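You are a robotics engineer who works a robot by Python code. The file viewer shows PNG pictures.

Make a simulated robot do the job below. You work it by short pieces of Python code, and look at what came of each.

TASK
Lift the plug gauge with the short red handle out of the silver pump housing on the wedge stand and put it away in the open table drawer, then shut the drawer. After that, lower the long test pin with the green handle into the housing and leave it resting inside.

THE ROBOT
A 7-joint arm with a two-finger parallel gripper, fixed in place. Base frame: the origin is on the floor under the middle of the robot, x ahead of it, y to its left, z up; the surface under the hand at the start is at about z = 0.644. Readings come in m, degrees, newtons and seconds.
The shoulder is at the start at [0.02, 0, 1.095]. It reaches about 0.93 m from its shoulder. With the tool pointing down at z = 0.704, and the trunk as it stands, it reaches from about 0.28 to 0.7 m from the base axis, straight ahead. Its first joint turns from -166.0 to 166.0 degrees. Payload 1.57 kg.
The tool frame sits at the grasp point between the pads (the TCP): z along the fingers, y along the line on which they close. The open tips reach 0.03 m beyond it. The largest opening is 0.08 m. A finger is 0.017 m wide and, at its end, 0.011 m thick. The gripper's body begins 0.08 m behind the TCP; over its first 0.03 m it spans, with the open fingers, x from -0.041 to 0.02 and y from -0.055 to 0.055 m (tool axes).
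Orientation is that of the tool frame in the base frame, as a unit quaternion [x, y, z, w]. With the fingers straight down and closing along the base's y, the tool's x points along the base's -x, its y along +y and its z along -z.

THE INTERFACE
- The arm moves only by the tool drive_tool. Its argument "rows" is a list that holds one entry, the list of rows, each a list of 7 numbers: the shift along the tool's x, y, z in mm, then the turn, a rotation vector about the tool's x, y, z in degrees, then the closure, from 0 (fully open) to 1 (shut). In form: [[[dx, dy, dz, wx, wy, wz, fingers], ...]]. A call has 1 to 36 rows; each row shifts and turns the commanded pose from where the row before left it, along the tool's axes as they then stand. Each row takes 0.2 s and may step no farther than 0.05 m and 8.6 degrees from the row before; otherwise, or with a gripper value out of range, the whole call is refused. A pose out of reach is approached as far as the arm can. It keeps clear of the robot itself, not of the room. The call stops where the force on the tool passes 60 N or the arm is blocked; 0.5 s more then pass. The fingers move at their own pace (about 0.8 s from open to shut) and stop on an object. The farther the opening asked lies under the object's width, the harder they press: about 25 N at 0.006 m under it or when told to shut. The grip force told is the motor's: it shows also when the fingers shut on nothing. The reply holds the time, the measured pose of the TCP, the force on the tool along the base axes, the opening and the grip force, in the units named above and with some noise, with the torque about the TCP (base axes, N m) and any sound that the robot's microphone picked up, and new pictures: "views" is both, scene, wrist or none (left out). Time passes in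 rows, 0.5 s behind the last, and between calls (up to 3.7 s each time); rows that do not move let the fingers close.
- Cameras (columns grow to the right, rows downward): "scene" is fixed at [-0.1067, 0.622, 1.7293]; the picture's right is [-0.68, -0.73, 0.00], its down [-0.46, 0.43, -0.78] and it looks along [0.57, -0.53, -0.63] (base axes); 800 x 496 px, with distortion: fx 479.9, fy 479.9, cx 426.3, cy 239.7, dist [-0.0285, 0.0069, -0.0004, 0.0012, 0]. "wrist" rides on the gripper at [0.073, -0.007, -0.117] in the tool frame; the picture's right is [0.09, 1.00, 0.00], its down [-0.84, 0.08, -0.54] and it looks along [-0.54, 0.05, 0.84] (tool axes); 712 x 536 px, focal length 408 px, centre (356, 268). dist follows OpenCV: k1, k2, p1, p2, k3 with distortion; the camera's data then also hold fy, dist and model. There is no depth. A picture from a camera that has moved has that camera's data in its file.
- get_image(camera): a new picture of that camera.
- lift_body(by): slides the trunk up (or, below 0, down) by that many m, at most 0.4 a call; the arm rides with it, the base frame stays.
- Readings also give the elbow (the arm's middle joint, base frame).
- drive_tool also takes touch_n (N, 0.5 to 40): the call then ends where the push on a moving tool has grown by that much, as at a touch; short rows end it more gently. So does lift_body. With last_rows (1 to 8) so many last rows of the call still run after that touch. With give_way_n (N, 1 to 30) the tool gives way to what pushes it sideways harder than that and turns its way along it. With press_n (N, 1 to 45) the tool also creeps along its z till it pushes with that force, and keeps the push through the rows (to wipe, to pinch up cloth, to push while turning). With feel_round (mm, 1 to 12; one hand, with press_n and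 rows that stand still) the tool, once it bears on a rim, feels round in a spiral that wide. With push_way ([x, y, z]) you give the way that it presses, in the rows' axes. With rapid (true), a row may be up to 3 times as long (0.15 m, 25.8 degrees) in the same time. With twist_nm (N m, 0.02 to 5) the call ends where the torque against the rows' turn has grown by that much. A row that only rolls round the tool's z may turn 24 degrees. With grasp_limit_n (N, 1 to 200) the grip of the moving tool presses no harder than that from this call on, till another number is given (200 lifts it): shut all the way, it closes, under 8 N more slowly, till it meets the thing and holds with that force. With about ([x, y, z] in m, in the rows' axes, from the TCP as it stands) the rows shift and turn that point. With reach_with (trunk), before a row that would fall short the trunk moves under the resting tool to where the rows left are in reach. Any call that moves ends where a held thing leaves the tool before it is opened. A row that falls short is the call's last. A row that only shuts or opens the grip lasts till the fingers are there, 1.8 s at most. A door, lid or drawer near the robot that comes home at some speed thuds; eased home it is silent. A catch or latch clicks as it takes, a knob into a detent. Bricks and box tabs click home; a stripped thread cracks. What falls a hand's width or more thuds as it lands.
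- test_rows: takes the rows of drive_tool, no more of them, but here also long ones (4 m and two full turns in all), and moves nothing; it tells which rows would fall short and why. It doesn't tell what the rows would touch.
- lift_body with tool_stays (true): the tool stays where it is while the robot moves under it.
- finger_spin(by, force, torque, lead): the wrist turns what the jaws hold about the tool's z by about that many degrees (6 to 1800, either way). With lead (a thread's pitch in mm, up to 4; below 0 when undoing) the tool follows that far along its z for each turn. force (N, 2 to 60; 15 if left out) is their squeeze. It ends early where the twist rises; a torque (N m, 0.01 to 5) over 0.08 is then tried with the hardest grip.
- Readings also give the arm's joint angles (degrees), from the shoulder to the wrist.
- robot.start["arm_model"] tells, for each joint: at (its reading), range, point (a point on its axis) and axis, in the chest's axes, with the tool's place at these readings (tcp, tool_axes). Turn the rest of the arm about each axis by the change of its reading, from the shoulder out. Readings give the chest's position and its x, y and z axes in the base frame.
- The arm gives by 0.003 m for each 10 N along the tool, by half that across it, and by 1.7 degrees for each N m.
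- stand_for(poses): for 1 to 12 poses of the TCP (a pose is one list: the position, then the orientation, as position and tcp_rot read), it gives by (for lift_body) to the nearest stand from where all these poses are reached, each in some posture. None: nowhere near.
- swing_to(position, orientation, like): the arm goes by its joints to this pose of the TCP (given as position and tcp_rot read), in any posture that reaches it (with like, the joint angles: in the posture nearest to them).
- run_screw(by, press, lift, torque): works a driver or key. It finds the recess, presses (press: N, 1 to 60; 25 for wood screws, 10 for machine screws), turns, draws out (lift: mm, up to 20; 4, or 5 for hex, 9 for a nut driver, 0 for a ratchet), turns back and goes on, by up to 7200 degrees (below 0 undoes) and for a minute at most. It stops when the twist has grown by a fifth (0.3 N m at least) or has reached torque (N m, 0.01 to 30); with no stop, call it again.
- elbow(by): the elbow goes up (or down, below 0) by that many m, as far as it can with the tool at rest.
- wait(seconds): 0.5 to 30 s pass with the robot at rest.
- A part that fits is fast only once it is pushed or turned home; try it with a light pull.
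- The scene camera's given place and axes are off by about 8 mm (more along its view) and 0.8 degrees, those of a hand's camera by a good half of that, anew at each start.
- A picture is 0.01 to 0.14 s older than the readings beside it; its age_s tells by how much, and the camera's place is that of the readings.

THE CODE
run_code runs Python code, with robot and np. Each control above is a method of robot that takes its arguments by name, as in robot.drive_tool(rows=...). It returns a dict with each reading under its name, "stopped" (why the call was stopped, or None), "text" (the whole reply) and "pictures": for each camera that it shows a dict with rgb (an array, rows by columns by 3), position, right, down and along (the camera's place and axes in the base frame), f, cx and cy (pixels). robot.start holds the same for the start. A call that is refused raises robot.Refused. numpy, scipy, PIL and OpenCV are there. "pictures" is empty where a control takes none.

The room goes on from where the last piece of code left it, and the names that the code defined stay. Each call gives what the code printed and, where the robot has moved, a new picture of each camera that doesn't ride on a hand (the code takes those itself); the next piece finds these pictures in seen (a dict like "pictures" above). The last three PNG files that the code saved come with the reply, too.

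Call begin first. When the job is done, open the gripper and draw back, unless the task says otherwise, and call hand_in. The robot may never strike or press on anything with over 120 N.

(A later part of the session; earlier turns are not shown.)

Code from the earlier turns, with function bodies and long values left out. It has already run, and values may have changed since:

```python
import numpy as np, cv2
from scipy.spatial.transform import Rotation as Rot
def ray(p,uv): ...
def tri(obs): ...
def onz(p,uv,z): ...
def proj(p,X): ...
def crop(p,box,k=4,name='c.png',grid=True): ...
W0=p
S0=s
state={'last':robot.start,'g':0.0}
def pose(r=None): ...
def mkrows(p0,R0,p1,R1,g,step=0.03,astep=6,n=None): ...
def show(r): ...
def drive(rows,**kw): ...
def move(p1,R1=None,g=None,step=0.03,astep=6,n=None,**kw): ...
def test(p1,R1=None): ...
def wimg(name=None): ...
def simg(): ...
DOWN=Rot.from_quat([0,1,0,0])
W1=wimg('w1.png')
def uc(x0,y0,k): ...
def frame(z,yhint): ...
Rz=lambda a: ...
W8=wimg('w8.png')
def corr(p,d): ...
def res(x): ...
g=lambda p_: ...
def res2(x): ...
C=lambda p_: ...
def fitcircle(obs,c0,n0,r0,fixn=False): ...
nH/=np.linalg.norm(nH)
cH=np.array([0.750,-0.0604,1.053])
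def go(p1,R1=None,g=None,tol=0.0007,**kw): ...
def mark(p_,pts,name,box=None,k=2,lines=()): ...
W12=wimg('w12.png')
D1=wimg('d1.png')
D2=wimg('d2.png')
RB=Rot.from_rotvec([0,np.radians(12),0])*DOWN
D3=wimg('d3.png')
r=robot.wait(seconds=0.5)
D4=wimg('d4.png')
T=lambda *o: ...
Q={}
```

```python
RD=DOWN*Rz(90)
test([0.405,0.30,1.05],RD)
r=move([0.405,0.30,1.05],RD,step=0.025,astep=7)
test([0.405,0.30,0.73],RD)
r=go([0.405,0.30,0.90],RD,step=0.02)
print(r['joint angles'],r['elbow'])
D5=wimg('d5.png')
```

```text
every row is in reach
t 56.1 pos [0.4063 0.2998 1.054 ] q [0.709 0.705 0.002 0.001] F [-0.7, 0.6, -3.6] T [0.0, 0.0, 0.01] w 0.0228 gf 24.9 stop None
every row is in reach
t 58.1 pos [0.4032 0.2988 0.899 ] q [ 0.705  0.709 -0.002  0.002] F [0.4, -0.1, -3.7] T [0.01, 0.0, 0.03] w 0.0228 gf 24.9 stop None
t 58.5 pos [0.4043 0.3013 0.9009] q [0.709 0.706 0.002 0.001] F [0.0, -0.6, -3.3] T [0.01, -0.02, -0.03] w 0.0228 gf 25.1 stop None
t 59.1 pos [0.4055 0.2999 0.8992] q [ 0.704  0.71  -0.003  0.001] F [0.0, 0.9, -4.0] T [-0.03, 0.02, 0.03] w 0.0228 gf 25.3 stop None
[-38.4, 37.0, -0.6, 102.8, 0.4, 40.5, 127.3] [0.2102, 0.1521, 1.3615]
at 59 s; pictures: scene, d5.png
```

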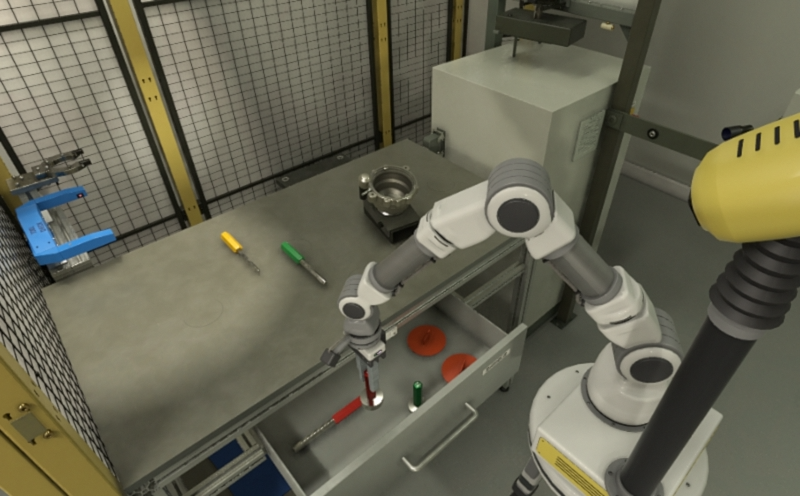

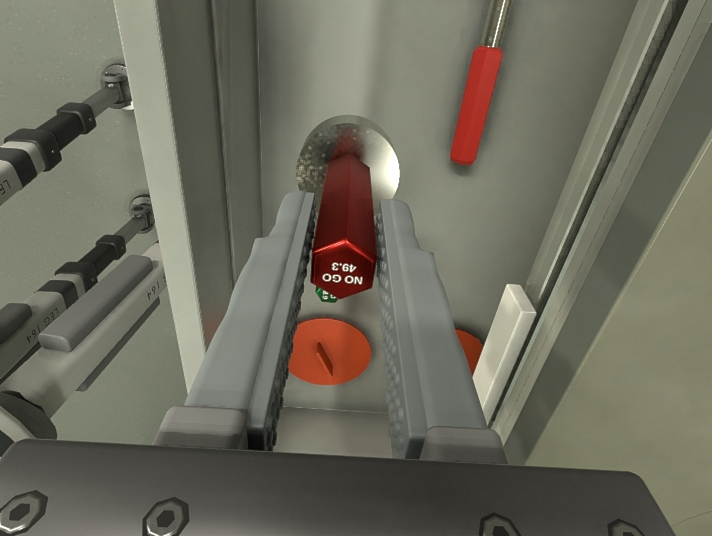

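```python
r=move([0.405,0.30,0.785],RD,step=0.015,touch_n=10)
r=move([0.405,0.30,0.76],RD,step=0.005,touch_n=3)
if not r['stopped']: r=move([0.405,0.30,0.72],RD,step=0.0015,touch_n=3)
r=robot.wait(seconds=0.6);show(r);state['last']=r
D6=wimg('d6.png')
```

```text
t 64.1 pos [0.4052 0.302  0.786 ] q [0.708 0.706 0.002 0.   ] F [0.5, -1.5, -3.2] T [0.02, 0.0, 0.01] w 0.0228 gf 24.7 stop None
t 65.8 pos [0.4046 0.2997 0.76  ] q [0.708 0.706 0.002 0.   ] F [0.5, 0.4, -3.5] T [0.01, -0.02, 0.0] w 0.0228 gf 25.2 stop None
t 69.6 pos [0.4045 0.2991 0.739 ] q [ 0.707  0.707 -0.004 -0.004] F [-0.8, 0.1, -2.5] T [0.03, 0.0, -0.03] w 0.0228 gf 24.8 stop stopped in row 17: the force on the tool changed by as much as was asked; the commanded pose now lies on the row's line, as far along as the tool got
   ["stopped in row 17: the force on the tool changed by as much as was asked; the commanded pose now lies on the row's line, as far along as the tool got"]
t 70.2 pos [0.4045 0.2991 0.739 ] q [ 0.707  0.707 -0.004 -0.004] F [-0.2, 0.1, -2.8] T [-0.03, -0.01, 0.0] w 0.0228 gf 25.1 stop None
   ['mean force: [-0.03, -0.04, -2.8]']
at 70 s; pictures: scene, d6.png
```

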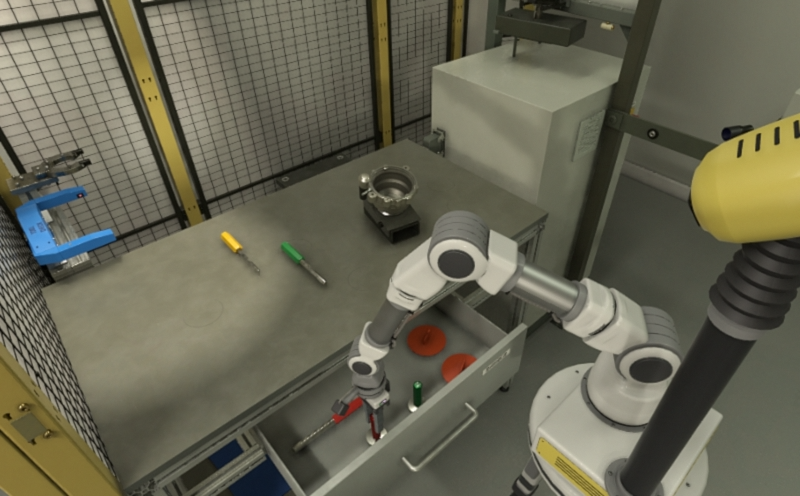

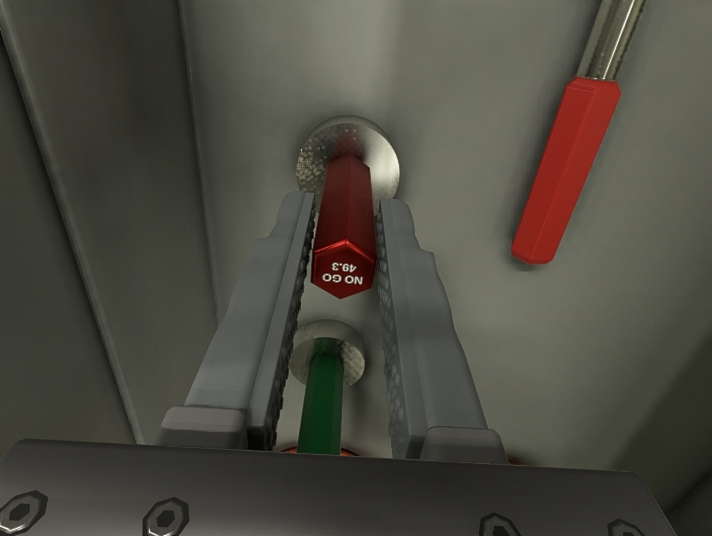

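```python
r=drive([[0,0,1.0,0,0,0,1.0],[0]*6+[1.0],[0]*6+[1.0],[0]*6+[1.0]])
if r['wrist_force'][2]<-1.5: r=drive([[0,0,0.7,0,0,0,1.0],[0]*6+[1.0],[0]*6+[1.0],[0]*6+[1.0]])
r=drive([[0]*6+[0.70],[0]*6+[0.6],[0]*6+[0.45]])
D7=wimg('d7.png')
p0,R0=pose()
r=move(p0+[0,0,0.06],step=0.01,touch_n=4)
D8=wimg('d8.png')
```

```text
t 71.1 pos [0.4045 0.2991 0.739 ] q [ 0.707  0.707 -0.004 -0.004] F [0.3, -0.2, -2.5] T [0.02, 0.01, 0.0] w 0.0228 gf 24.8 stop None
   ['mean force: [-0.44, 0.15, -3.17]']
t 72.0 pos [0.4045 0.2991 0.739 ] q [ 0.707  0.707 -0.004 -0.003] F [-0.4, -0.3, -0.1] T [0.02, -0.02, -0.01] w 0.0228 gf 24.9 stop None
   ['mean force: [-0.29, -0.29, 0.23]']
t 73.2 pos [0.4037 0.2996 0.7376] q [ 0.707  0.707 -0.003 -0.004] F [-0.1, -0.1, 1.0] T [-0.02, -0.02, -0.01] w 0.044 gf 0.0 stop None
   ['mean force: [-0.15, -0.42, -0.11]']
t 75.9 pos [0.4042 0.2984 0.7956] q [ 0.708  0.707 -0.002 -0.002] F [-0.2, -0.3, -0.3] T [0.0, 0.01, 0.01] w 0.044 gf 0.1 stop None
at 76 s; pictures: scene, d7.png, d8.png
```

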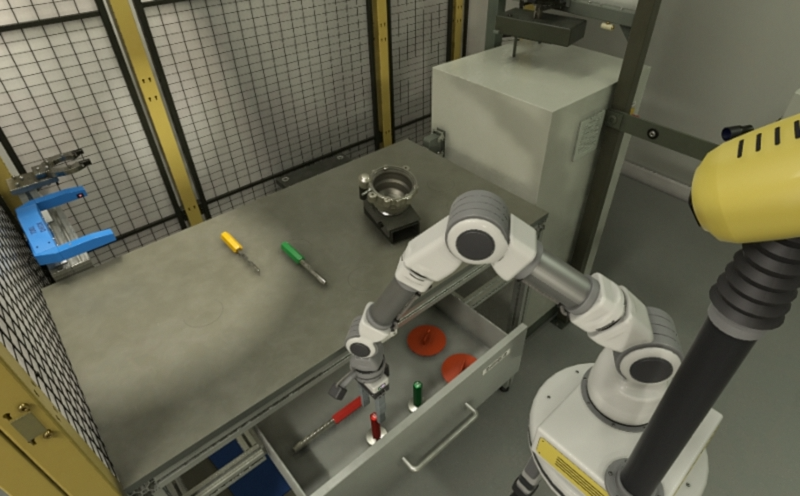

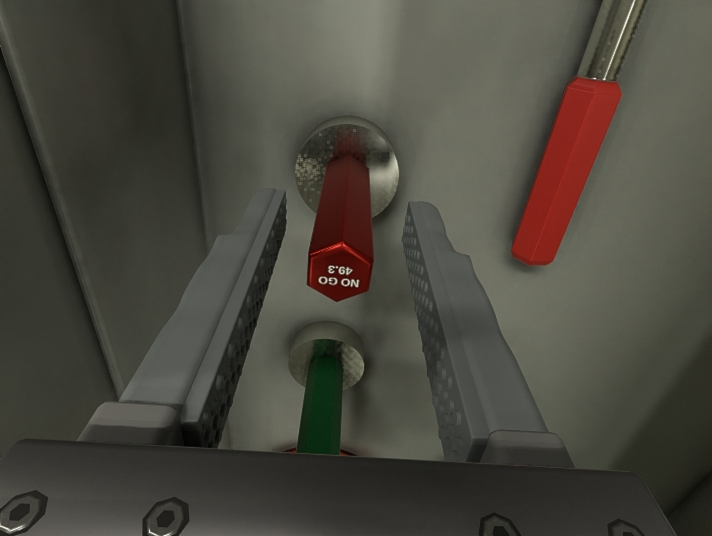

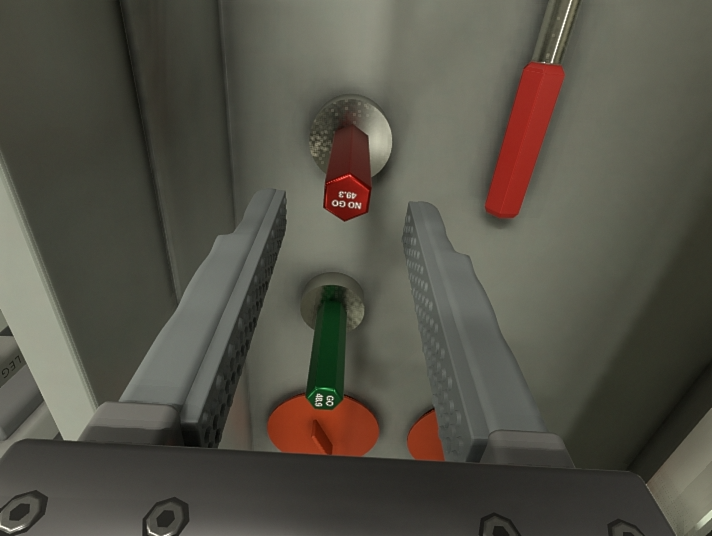

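```python
r=move([0.405,0.30,0.98],RD,step=0.025)
Ry=lambda a:Rot.from_rotvec([0,np.radians(a),0])
def testpath(poses):
    p0,R0=pose();rows=[]
    for p1,R1 in poses:
        rr=mkrows(p0,R0,p1,R1,state['g'],0.1,20);rows+=rr;p0,R0=np.array(p1,float),R1
        print('to',p0,'ends at row',len(rows))
    print(robot.test_rows(rows=[rows])['text'])
for lean in (25,35,45):
    Rp=Ry(-lean)*DOWN
    testpath([([0.30,0.28,0.98],Ry(-10)*DOWN),([0.255,0.28,0.90],Rp),([0.255,0.28,0.79],Rp),([0.38,0.28,0.79],Ry(-45)*DOWN),([0.50,0.28,0.79],Ry(-45)*DOWN)])
```

```text
t 77.9 pos [0.4045 0.3018 0.983 ] q [0.708 0.706 0.    0.002] F [0.4, -0.7, -0.2] T [0.0, 0.04, 0.03] w 0.044 gf 0.1 stop None
to [0.3  0.28 0.98] ends at row 5
to [0.255 0.28  0.9  ] ends at row 6
to [0.255 0.28  0.79 ] ends at row 8
to [0.38 0.28 0.79] ends at row 10
to [0.5  0.28 0.79] ends at row 12
every row is in reach
to [0.3  0.28 0.98] ends at row 5
to [0.255 0.28  0.9  ] ends at row 7
to [0.255 0.28  0.79 ] ends at row 9
to [0.38 0.28 0.79] ends at row 11
to [0.5  0.28 0.79] ends at row 13
every row is in reach
to [0.3  0.28 0.98] ends at row 5
to [0.255 0.28  0.9  ] ends at row 7
to [0.255 0.28  0.79 ] ends at row 9
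to [0.38 0.28 0.79] ends at row 11
to [0.5  0.28 0.79] ends at row 13
every row is in reach
at 78 s; pictures: scene
```

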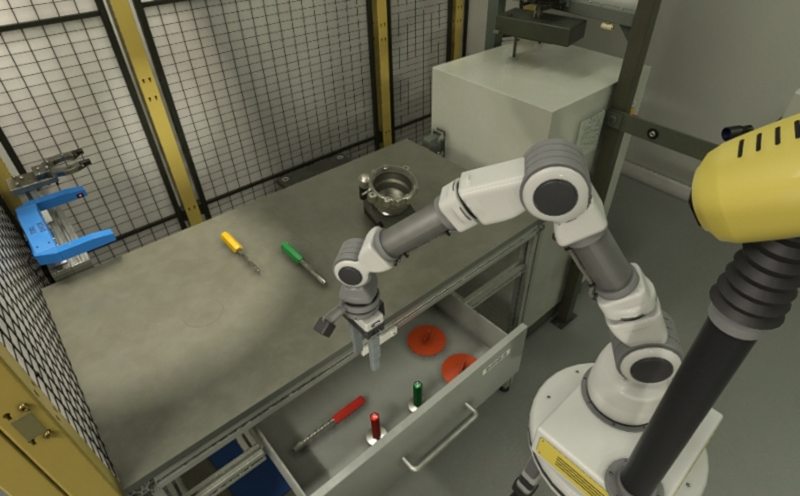

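```python
for z in (0.5,0.6,0.7,0.8): print(z,onz(S0,(640,490),z),onz(S0,(640,390),z))
for z in (1.1,1.2,1.3,1.4): print(z,onz(S0,(695,200),z),onz(S0,(760,270),z))
r=move([0.30,0.27,0.98],Ry(-15)*DOWN,g=1.0,step=0.025,astep=6)
print(r['joint angles'],r['elbow'])
D9=wimg('d9.png')
```

```text
0.5 [-0.084  -0.1245  0.5   ] [ 0.0597 -0.391   0.5   ]
0.6 [-0.0858 -0.0637  0.6   ] [ 0.0462 -0.3086  0.6   ]
0.7 [-0.0877 -0.003   0.7   ] [ 0.0327 -0.2262  0.7   ]
0.8 [-0.0895  0.0577  0.8   ] [ 0.0191 -0.1438  0.8   ]
1.1 [ 0.1428 -0.4646  1.1   ] [-0.0495 -0.3177  1.1   ]
1.2 [ 0.1031 -0.2919  1.2   ] [-0.0586 -0.1684  1.2   ]
1.3 [ 0.0635 -0.1192  1.3   ] [-0.0677 -0.0191  1.3   ]
1.4 [0.0239 0.0534 1.4   ] [-0.0768  0.1303  1.4   ]
t 81.5 pos [0.3008 0.2683 0.9792] q [-0.003  0.991  0.001  0.131] F [0.7, -0.3, -1.5] T [0.0, -0.02, 0.0] w 0.0001 gf 20.0 stop None
[-39.8, 12.3, 11.5, 129.0, -27.1, 32.0, 72.7] [0.099, 0.0739, 1.4399]
at 82 s; pictures: scene, d9.png
```

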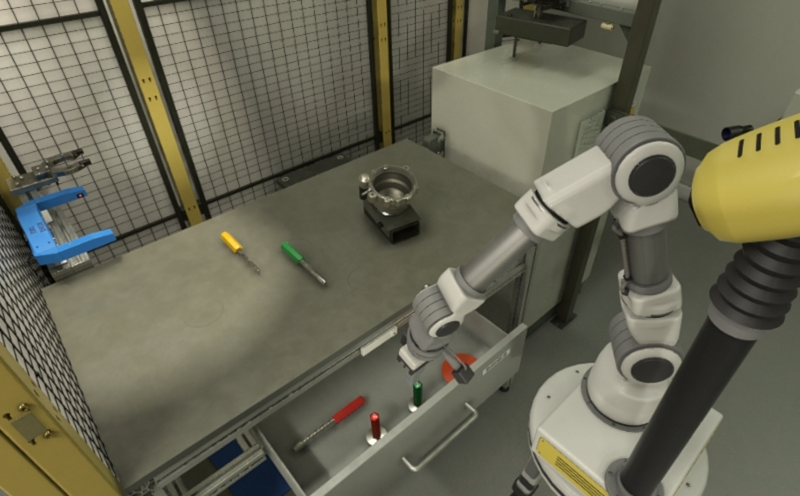

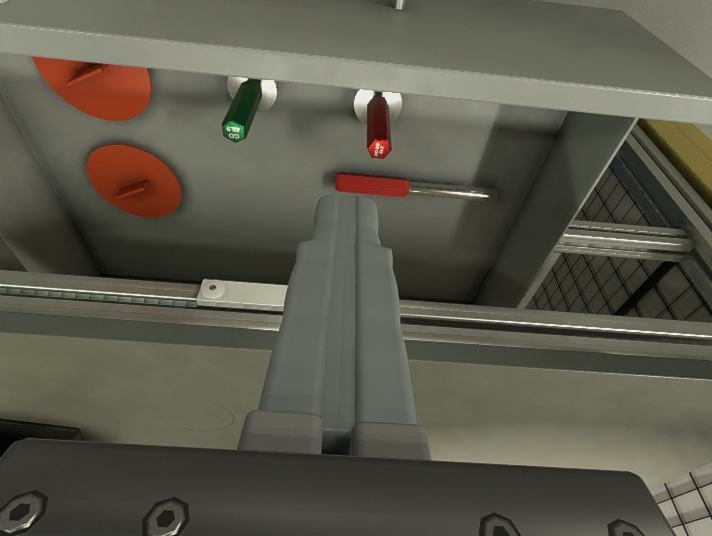

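```python
for z in (0.79,0.80,0.81):
    print(z,[onz(C(p_),uv,z)[0].round(4) for p_,uv in [(D9,(0,25)),(D9,(0,53)),(D9,(711,92)),(D9,(711,123)),(D5,(113,0)),(D5,(153,0)),(D4,(148,113)),(D4,(148,130)),(D8,(0,150)),(D8,(0,330))]])
r=move([0.25,0.27,0.90],Ry(-30)*DOWN,step=0.02,astep=4)
r=move([0.25,0.27,0.775],Ry(-35)*DOWN,step=0.012,astep=4,touch_n=6)
print(r['joint angles'],r['elbow'])
D10=wimg('d10.png')
```

```text
0.79 [np.float64(0.3162), np.float64(0.3338), np.float64(0.3088), np.float64(0.3294), np.float64(0.2919), np.float64(0.3099), np.float64(0.3051), np.float64(0.3217), np.float64(0.3022), np.float64(0.2765)]
0.8 [np.float64(0.3124), np.float64(0.3293), np.float64(0.3052), np.float64(0.325), np.float64(0.297), np.float64(0.3142), np.float64(0.3047), np.float64(0.3209), np.float64(0.3109), np.float64(0.2874)]
0.81 [np.float64(0.3085), np.float64(0.3248), np.float64(0.3016), np.float64(0.3207), np.float64(0.3021), np.float64(0.3184), np.float64(0.3043), np.float64(0.3202), np.float64(0.3195), np.float64(0.2982)]
t 83.0 pos [0.251  0.2705 0.8999] q [ 0.001  0.967 -0.001  0.256] F [-1.0, -0.1, -0.3] T [0.0, -0.01, -0.02] w 0.0001 gf 19.7 stop None
t 88.4 pos [0.2488 0.2703 0.7748] q [0.003 0.954 0.001 0.301] F [0.5, 0.1, 0.1] T [0.0, -0.02, 0.0] w 0.0001 gf 19.2 stop None
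[-34.6, 58.8, 34.9, 137.5, -117.6, 65.6, 172.6] [0.2745, 0.197, 1.2568]
at 88 s; pictures: scene, d10.png
```

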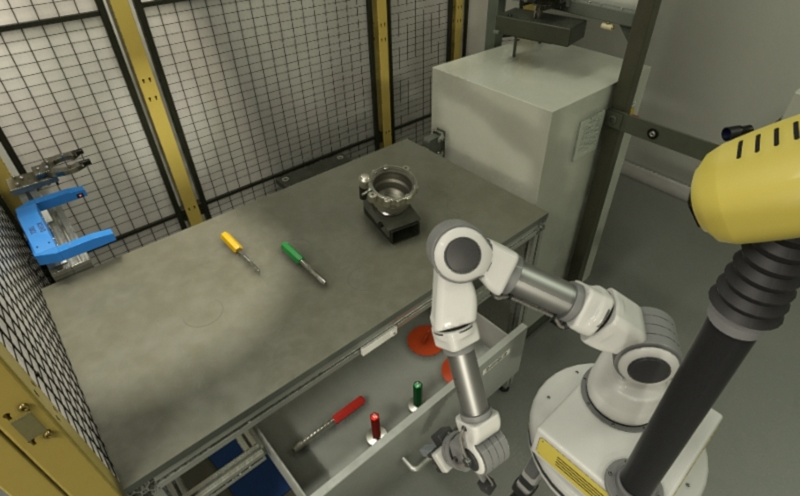

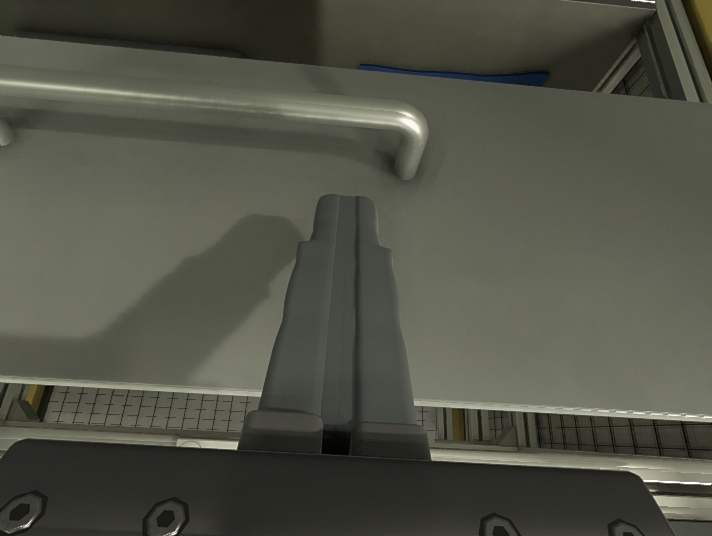

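```python
testpath([([0.29,0.27,0.775],Ry(-35)*DOWN),([0.38,0.27,0.775],Ry(-42)*DOWN),([0.50,0.27,0.775],Ry(-48)*DOWN)])
r=move([0.295,0.27,0.775],Ry(-35)*DOWN,step=0.003,touch_n=15)
if not r['stopped']:
    r=move([0.38,0.27,0.775],Ry(-42)*DOWN,step=0.004,touch_n=15)
print(r['joint angles'],r['elbow'])
D11=wimg('d11.png')
```

```text
to [0.29  0.27  0.775] ends at row 1
to [0.38  0.27  0.775] ends at row 2
to [0.5   0.27  0.775] ends at row 4
every row is in reach
t 91.9 pos [0.2946 0.2718 0.7757] q [-0.001  0.954  0.001  0.301] F [-3.8, -1.3, -0.3] T [-0.01, 0.05, 0.0] w 0.0001 gf 19.4 stop None
t 96.9 pos [0.3809 0.27   0.7766] q [-0.004  0.934  0.001  0.357] F [-2.5, 0.7, -0.9] T [0.01, 0.05, 0.04] w 0.0001 gf 19.3 stop None
[-26.2, 58.0, 27.1, 127.4, -127.2, 60.2, 162.1] [0.3034, 0.1554, 1.2601]
at 97 s; pictures: scene, d11.png
```

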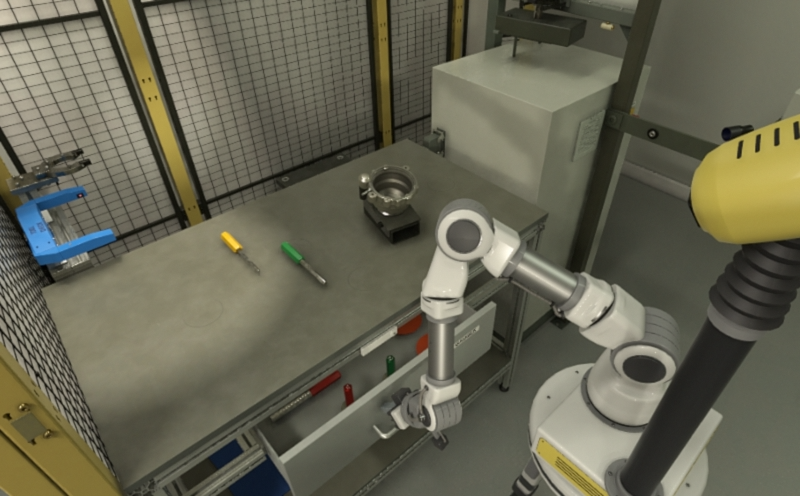

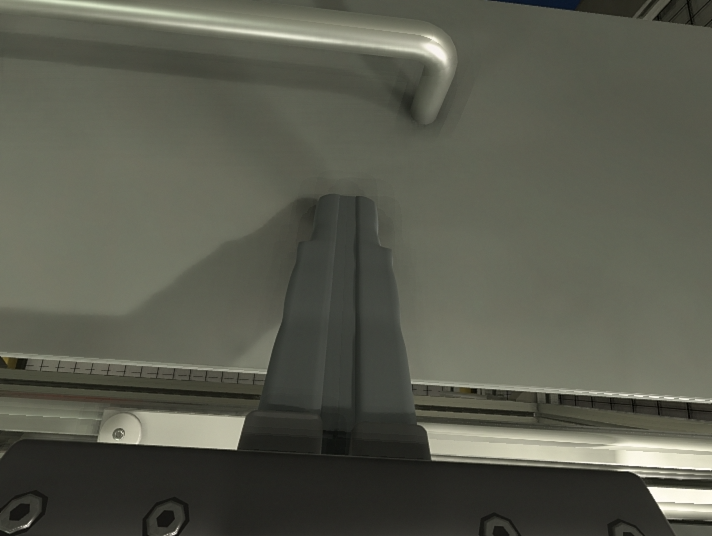

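```python
r=move([0.45,0.27,0.773],Ry(-50)*DOWN,step=0.004,touch_n=10)
if not r['stopped']:
    r=move([0.515,0.27,0.773],Ry(-50)*DOWN,step=0.002,touch_n=8)
print(r['joint angles'],r['elbow'])
r=robot.wait(seconds=0.6);show(r);state['last']=r
D12=wimg('d12.png')
```

```text
t 101.1 pos [0.4491 0.2704 0.7727] q [ 0.     0.906 -0.003  0.424] F [-3.9, 0.5, -1.0] T [0.02, 0.09, 0.01] w 0.0001 gf 19.5 stop None
t 105.0 pos [0.4762 0.2688 0.7739] q [ 0.     0.906 -0.003  0.423] F [-1.4, 0.2, 0.0] T [-0.02, -0.01, 0.01] w 0.0001 gf 19.7 stop stopped in row 17: the force on the tool changed by as much as was asked; the commanded pose now lies on the row's line, as far along as the tool got
   ["stopped in row 17: the force on the tool changed by as much as was asked; the commanded pose now lies on the row's line, as far along as the tool got"]
[-23.7, 61.9, 22.1, 116.0, -133.4, 59.9, 158.5] [0.3194, 0.1487, 1.2352]
t 105.6 pos [0.4762 0.2689 0.7737] q [ 0.001  0.906 -0.003  0.423] F [-1.0, -0.2, 1.1] T [0.02, 0.0, 0.02] w 0.0001 gf 19.5 stop None
   ['mean force: [-1.3, -0.28, 0.87]']
at 106 s; pictures: scene, d12.png
```

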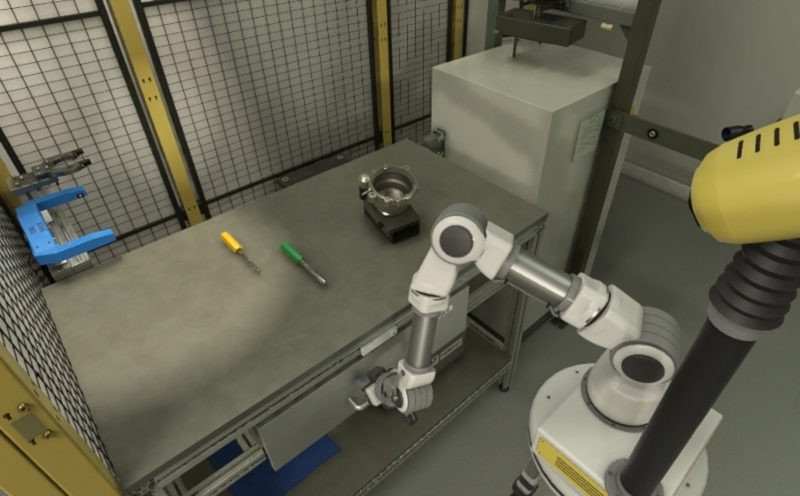

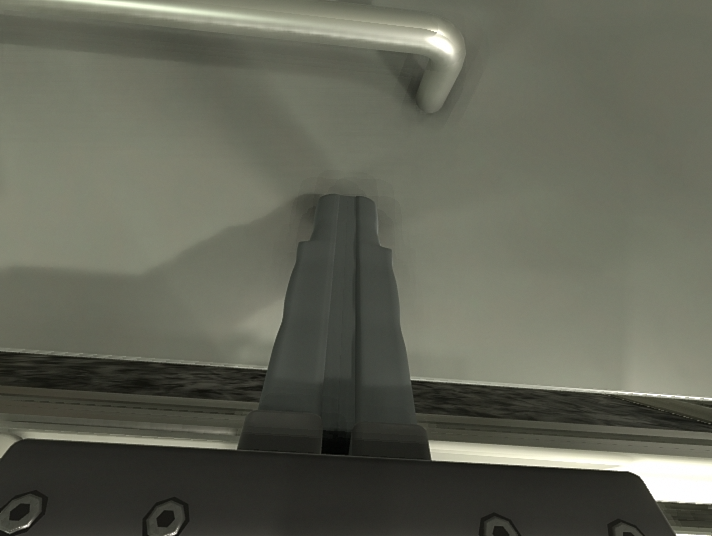

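```python
p0,R0=pose()
r=move(p0+[0.012,0,0],step=0.001,touch_n=16)
print(r['text'])
r=move([0.42,0.27,0.80],step=0.01)
r=move([0.38,0.27,0.90],Ry(-40)*DOWN,step=0.02)
print(r['joint angles'],r['elbow'])
D13=wimg('d13.png')
```

```text
t 108.1 pos [0.4749 0.2678 0.7714] q [0.    0.907 0.    0.422] F [-3.2, -0.6, -2.2] T [-0.02, 0.06, 0.03] w 0.0001 gf 19.8 stop stopped in row 10: the force on the tool changed by as much as was asked; the commanded pose now lies on the row's line, as far along as the tool got
   ["stopped in row 10: the force on the tool changed by as much as was asked; the commanded pose now lies on the row's line, as far along as the tool got"]
time: 108.1
position: [0.4749, 0.2678, 0.7714]
tcp_rot: [0.0, 0.907, 0.0, 0.422]
wrist_force: [-3.2, -0.6, -2.2]
ft_torque: [-0.02, 0.06, 0.03]
grip_width: 0.0001
grip_force: 19.8
joint angles: [-23.4, 62.0, 22.3, 116.0, -133.7, 59.6, 158.6]
elbow: [0.3209, 0.1444, 1.2345]
joints allow a turn about the tool's z of: [70.0, -360.0]
trunk travel left (down, up): [-0.274, 0.206]
chest position: [0.0002, -0.001, 1.0944]
chest axes: [[1.0, 0.0, 0.0], [0.0, 1.0, 0.0], [0.0, 0.0, 1.0]]
stopped in row 10: the force on the tool changed by as much as was asked; the commanded pose now lies on the row's line, as far along as the tool got
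t 109.8 pos [0.419  0.2735 0.8011] q [0.    0.905 0.001 0.426] F [-0.4, -1.1, 0.9] T [0.0, -0.03, 0.0] w 0.0001 gf 19.7 stop None
t 111.5 pos [0.382  0.2685 0.9015] q [ 0.003  0.94  -0.002  0.341] F [-0.4, 0.1, -0.1] T [-0.06, 0.01, -0.05] w 0.0001 gf 19.5 stop None
[-20.0, 35.8, 35.3, 131.9, -106.9, 49.1, 144.3] [0.2314, 0.0973, 1.3688]
at 111 s; pictures: scene, d13.png
```

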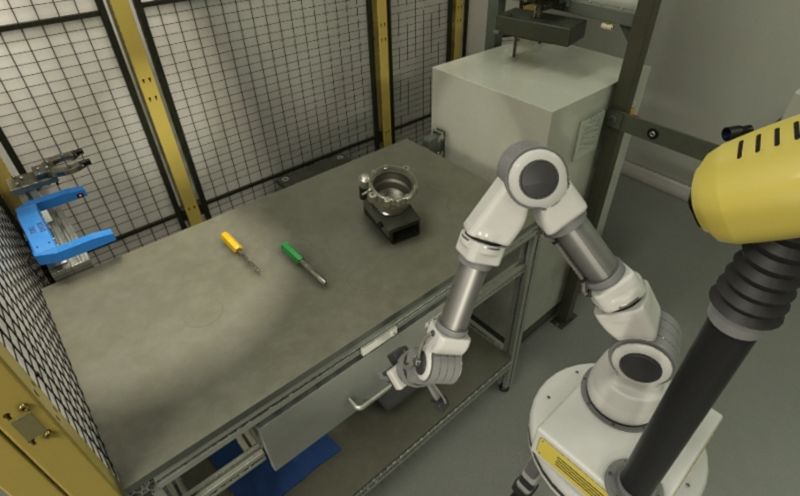

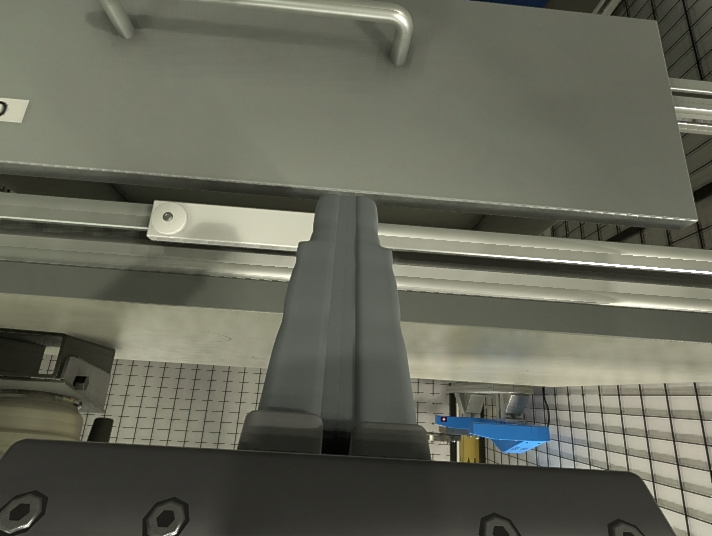

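```python
r=move([0.40,0.26,1.08],Ry(-15)*DOWN,g=0.0,step=0.025,astep=5)
print(r['joint angles'],r['elbow'])
r=move([0.62,0.16,1.10],Ry(-5)*DOWN,step=0.025,astep=5)
r=robot.wait(seconds=0.5);state['last']=r
G1=wimg('g1.png')
r=move([0.62,0.27,1.08],Ry(-5)*DOWN,step=0.025,astep=5)
r=robot.wait(seconds=0.5);state['last']=r
G2=wimg('g2.png')
print(r['joint angles'],r['elbow'])
r=move([0.72,0.19,1.10],Ry(-25)*DOWN*Rz(-70),step=0.025,astep=7)
r=robot.wait(seconds=0.5);state['last']=r
G3=wimg('g3.png')
print(r['joint angles'],r['elbow'])
```

```text
t 113.5 pos [0.3994 0.2609 1.082 ] q [-0.002  0.992 -0.001  0.129] F [-0.7, -0.6, -0.1] T [-0.01, 0.01, 0.0] w 0.08 gf 0.1 stop None
[8.1, 18.2, 56.1, 108.8, -32.1, 54.3, 62.6] [0.1568, 0.0133, 1.4265]
t 115.9 pos [0.6227 0.1606 1.0954] q [-0.001  0.999  0.001  0.044] F [-0.8, -0.2, 0.5] T [0.03, 0.02, 0.02] w 0.08 gf 0.1 stop None
t 117.9 pos [0.619  0.2706 1.0826] q [ 0.     0.999 -0.002  0.043] F [-0.4, -0.2, 0.1] T [-0.03, 0.06, -0.02] w 0.08 gf 0.0 stop None
[-9.6, 55.1, 43.7, 44.0, -37.7, 86.3, 38.4] [0.3195, 0.0757, 1.2807]
t 121.0 pos [0.7206 0.1901 1.0985] q [-0.561  0.8   -0.122  0.176] F [-0.3, 0.7, -0.5] T [0.0, 0.04, -0.02] w 0.08 gf 0.1 stop None
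[1.8, 55.8, 51.8, 48.0, -55.1, 69.4, -33.3] [0.3308, 0.0181, 1.2778]
at 121 s; pictures: scene, g1.png, g2.png, g3.png
```

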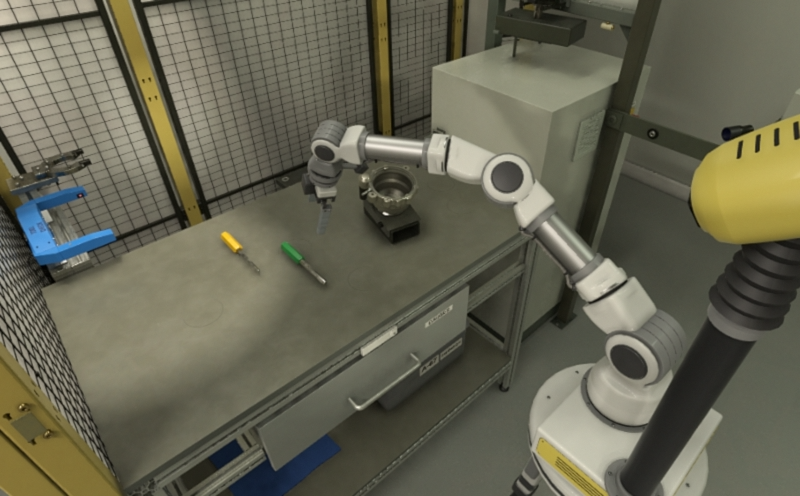

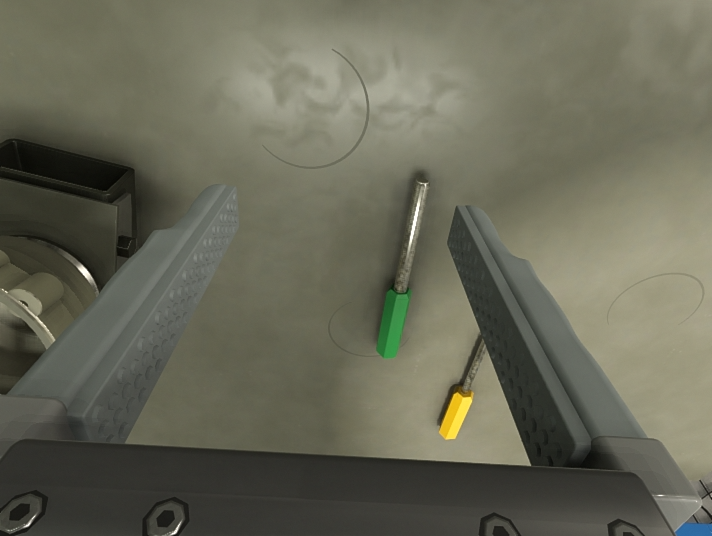

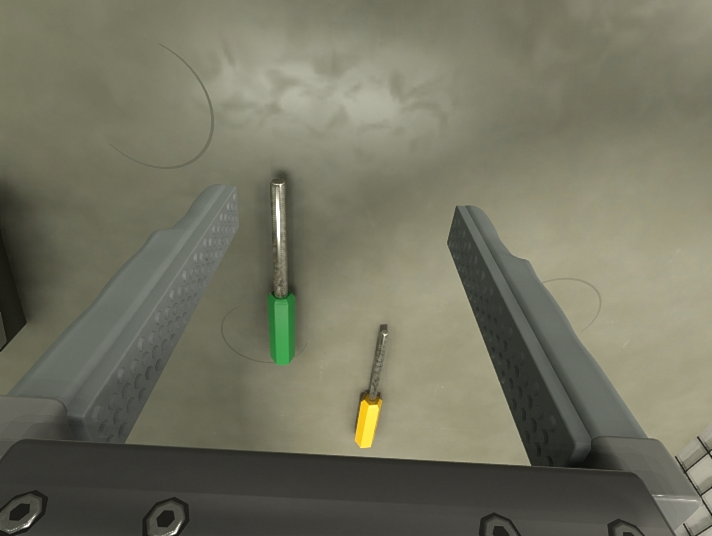

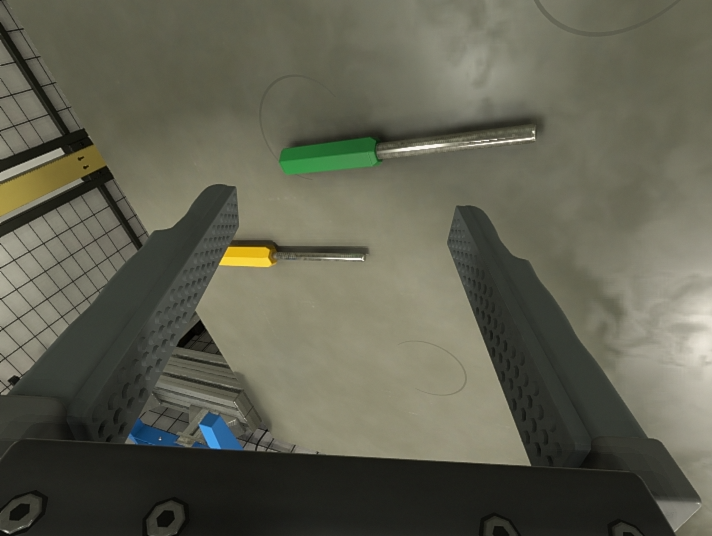

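```python
crop(G1,(320,150,480,380),5,'c1.png');crop(G2,(210,150,370,380),5,'c2.png');crop(G3,(250,60,560,200),4,'c3.png')
```

```text
at 121 s; pictures: c1.png, c2.png, c3.png
```

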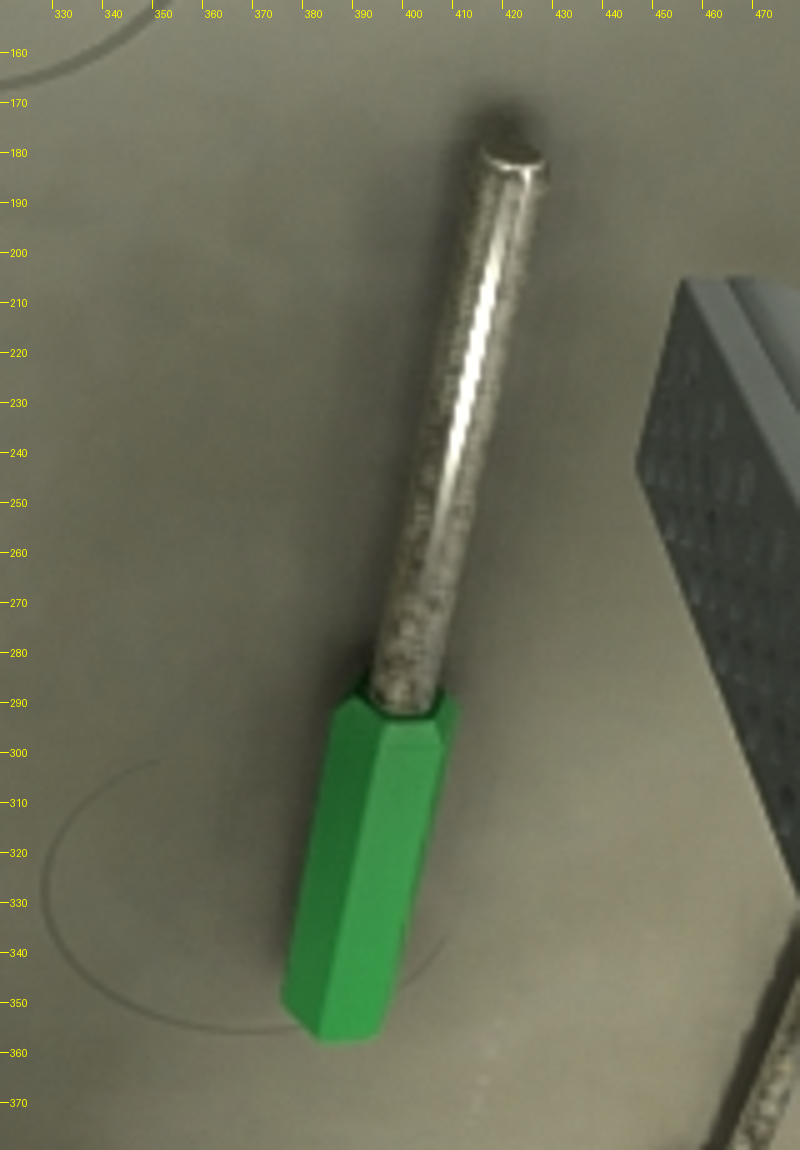

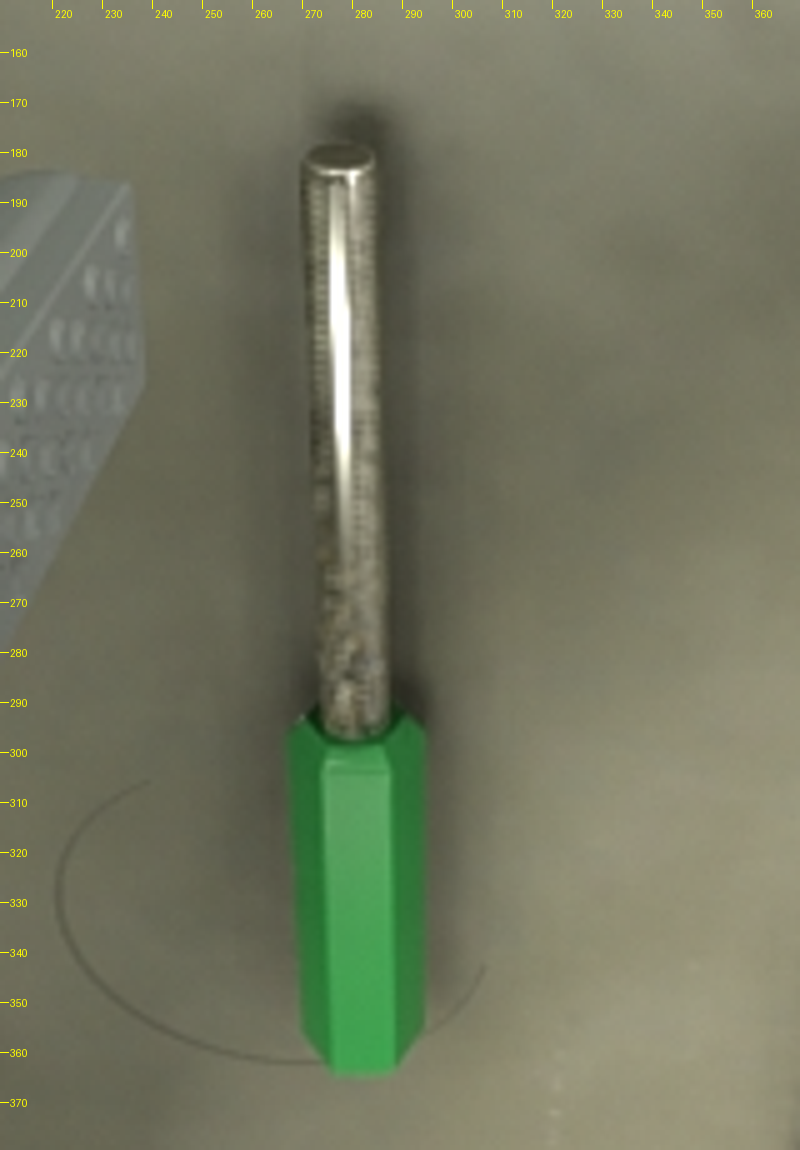

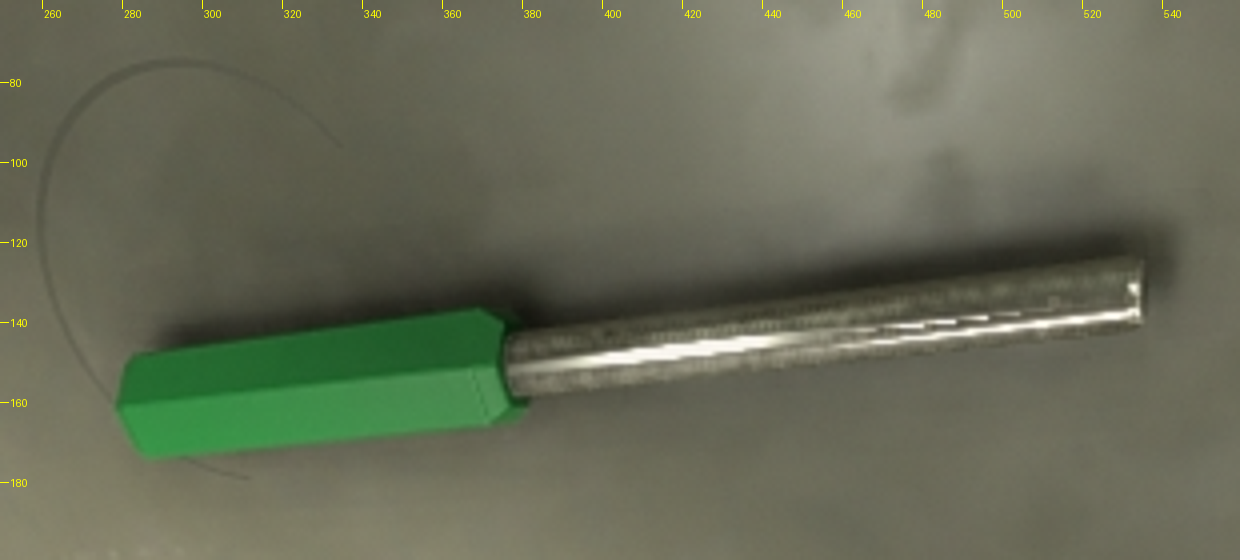

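```python
b1=uc(320,150,5);b2=uc(210,150,5);b3=uc(250,60,4)
for nm,o in {
'tip':[(G1,b1(514,157)),(G2,b2(339,158)),(G3,b3(1143,291))],
'endL':[(G1,b1(320,1042)),(G2,b2(331,1074)),(G3,b3(117,405))],
'endR':[(G1,b1(378,1038)),(G2,b2(396,1072)),(G3,b3(146,459))],
'frontL':[(G1,b1(379,748)),(G2,b2(323,773)),(G3,b3(470,367))],
'frontR':[(G1,b1(443,746)),(G2,b2(392,771)),(G3,b3(491,424))],
'sideL':[(G1,b1(279,997)),(G2,b2(301,1030)),(G3,b3(133,355))],
'arc1':[(G1,(332,49)),(G2,(160,43))],
'arc2':[(G1,b1(160,762)),(G2,b2(152,781)),(G3,b3(343,146))],
'ytip':[(G2,(384,327)),(G3,(367,257))],
}.items():
    Q[nm],e=T(*o);print(nm,Q[nm],e)
crop(W12,(235,10,495,200),4,'c1.png')
```

```text
tip [0.6801 0.2191 0.9134] [1.6, 0.5, 1.2]
endL [0.8772 0.215  0.9227] [1.7, 0.5, 1.4]
endR [0.8761 0.2276 0.9215] [2.0, 0.7, 1.4]
frontL [0.7941 0.2153 0.923 ] [2.0, 0.7, 1.4]
frontR [0.7935 0.2272 0.9216] [1.9, 0.7, 1.3]
sideL [0.8759 0.2072 0.913 ] [2.4, 0.5, 2.1]
arc1 [0.5998 0.1432 0.8962] [0.6, 0.6]
arc2 [0.8218 0.1774 0.9001] [1.9, 0.6, 1.3]
ytip [0.8261 0.3187 0.9117] [1.6, 1.6]
at 121 s; pictures: c1.png
```

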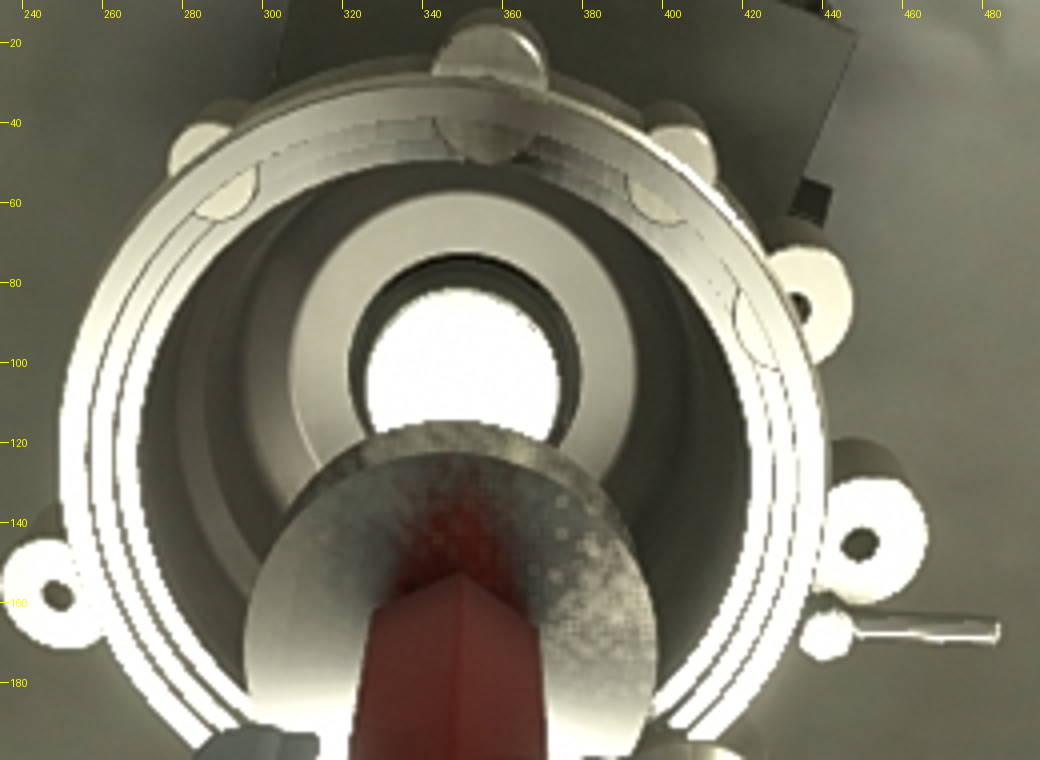

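```python
RH=frame(-nH,[0,1,0])
r=move([0.68,0.10,1.17],Ry(-20)*DOWN*Rz(-40),step=0.025,astep=7)
testpath([(cH+nH*0.075+[-0.02,0,0],Ry(-8)*RH*Rz(-75)),(cH+nH*0.075+[-0.02,0,0],Ry(-8)*RH*Rz(75))])
r=move(cH+nH*0.09+[-0.02,0,0],Ry(-8)*RH*Rz(-75),step=0.025,astep=7)
r=robot.wait(seconds=0.5);state['last']=r
H1=wimg()
r=move(cH+nH*0.08+[-0.02,0,0],Ry(-3)*RH,step=0.025,astep=7)
r=robot.wait(seconds=0.5);state['last']=r
H2=wimg()
r=move(cH+nH*0.09+[-0.02,0,0],Ry(-8)*RH*Rz(75),step=0.025,astep=7)
r=robot.wait(seconds=0.5);state['last']=r
H3=wimg()
boxes=[]
for i,h in enumerate((H1,H2,H3)):
    u,v=proj(C(h),cH-nH*0.06).astype(int);bx=(int(u-110),int(max(0,v-110)),int(u+110),int(max(0,v-110)+220));boxes.append(bx)
    crop(h,bx,5,'c%d.png'%(i+1))
print(boxes)
```

```text
t 122.9 pos [0.6815 0.1005 1.1705] q [-0.336  0.925 -0.061  0.164] F [0.1, -0.5, -0.8] T [0.01, 0.0, 0.0] w 0.08 gf 0.0 stop None
to [ 0.7129 -0.0561  1.1259] ends at row 2
to [ 0.7129 -0.0561  1.1259] ends at row 10
every row is in reach
t 124.8 pos [ 0.7081 -0.055   1.1391] q [-0.594  0.783 -0.133  0.13 ] F [0.2, 0.0, -0.1] T [-0.02, 0.0, 0.0] w 0.08 gf 0.0 stop None
t 128.0 pos [ 0.7133 -0.0576  1.1298] q [ 0.001  0.99  -0.03   0.141] F [0.0, -0.7, 0.9] T [-0.01, 0.03, 0.0] w 0.08 gf 0.1 stop None
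t 131.1 pos [ 0.7098 -0.0549  1.1408] q [0.603 0.776 0.089 0.162] F [0.7, 0.3, -0.5] T [-0.02, 0.01, -0.01] w 0.08 gf 0.0 stop None
[(242, 17, 462, 237), (240, 44, 460, 264), (239, 17, 459, 237)]
at 132 s; pictures: scene, c1.png, c2.png, c3.png
```

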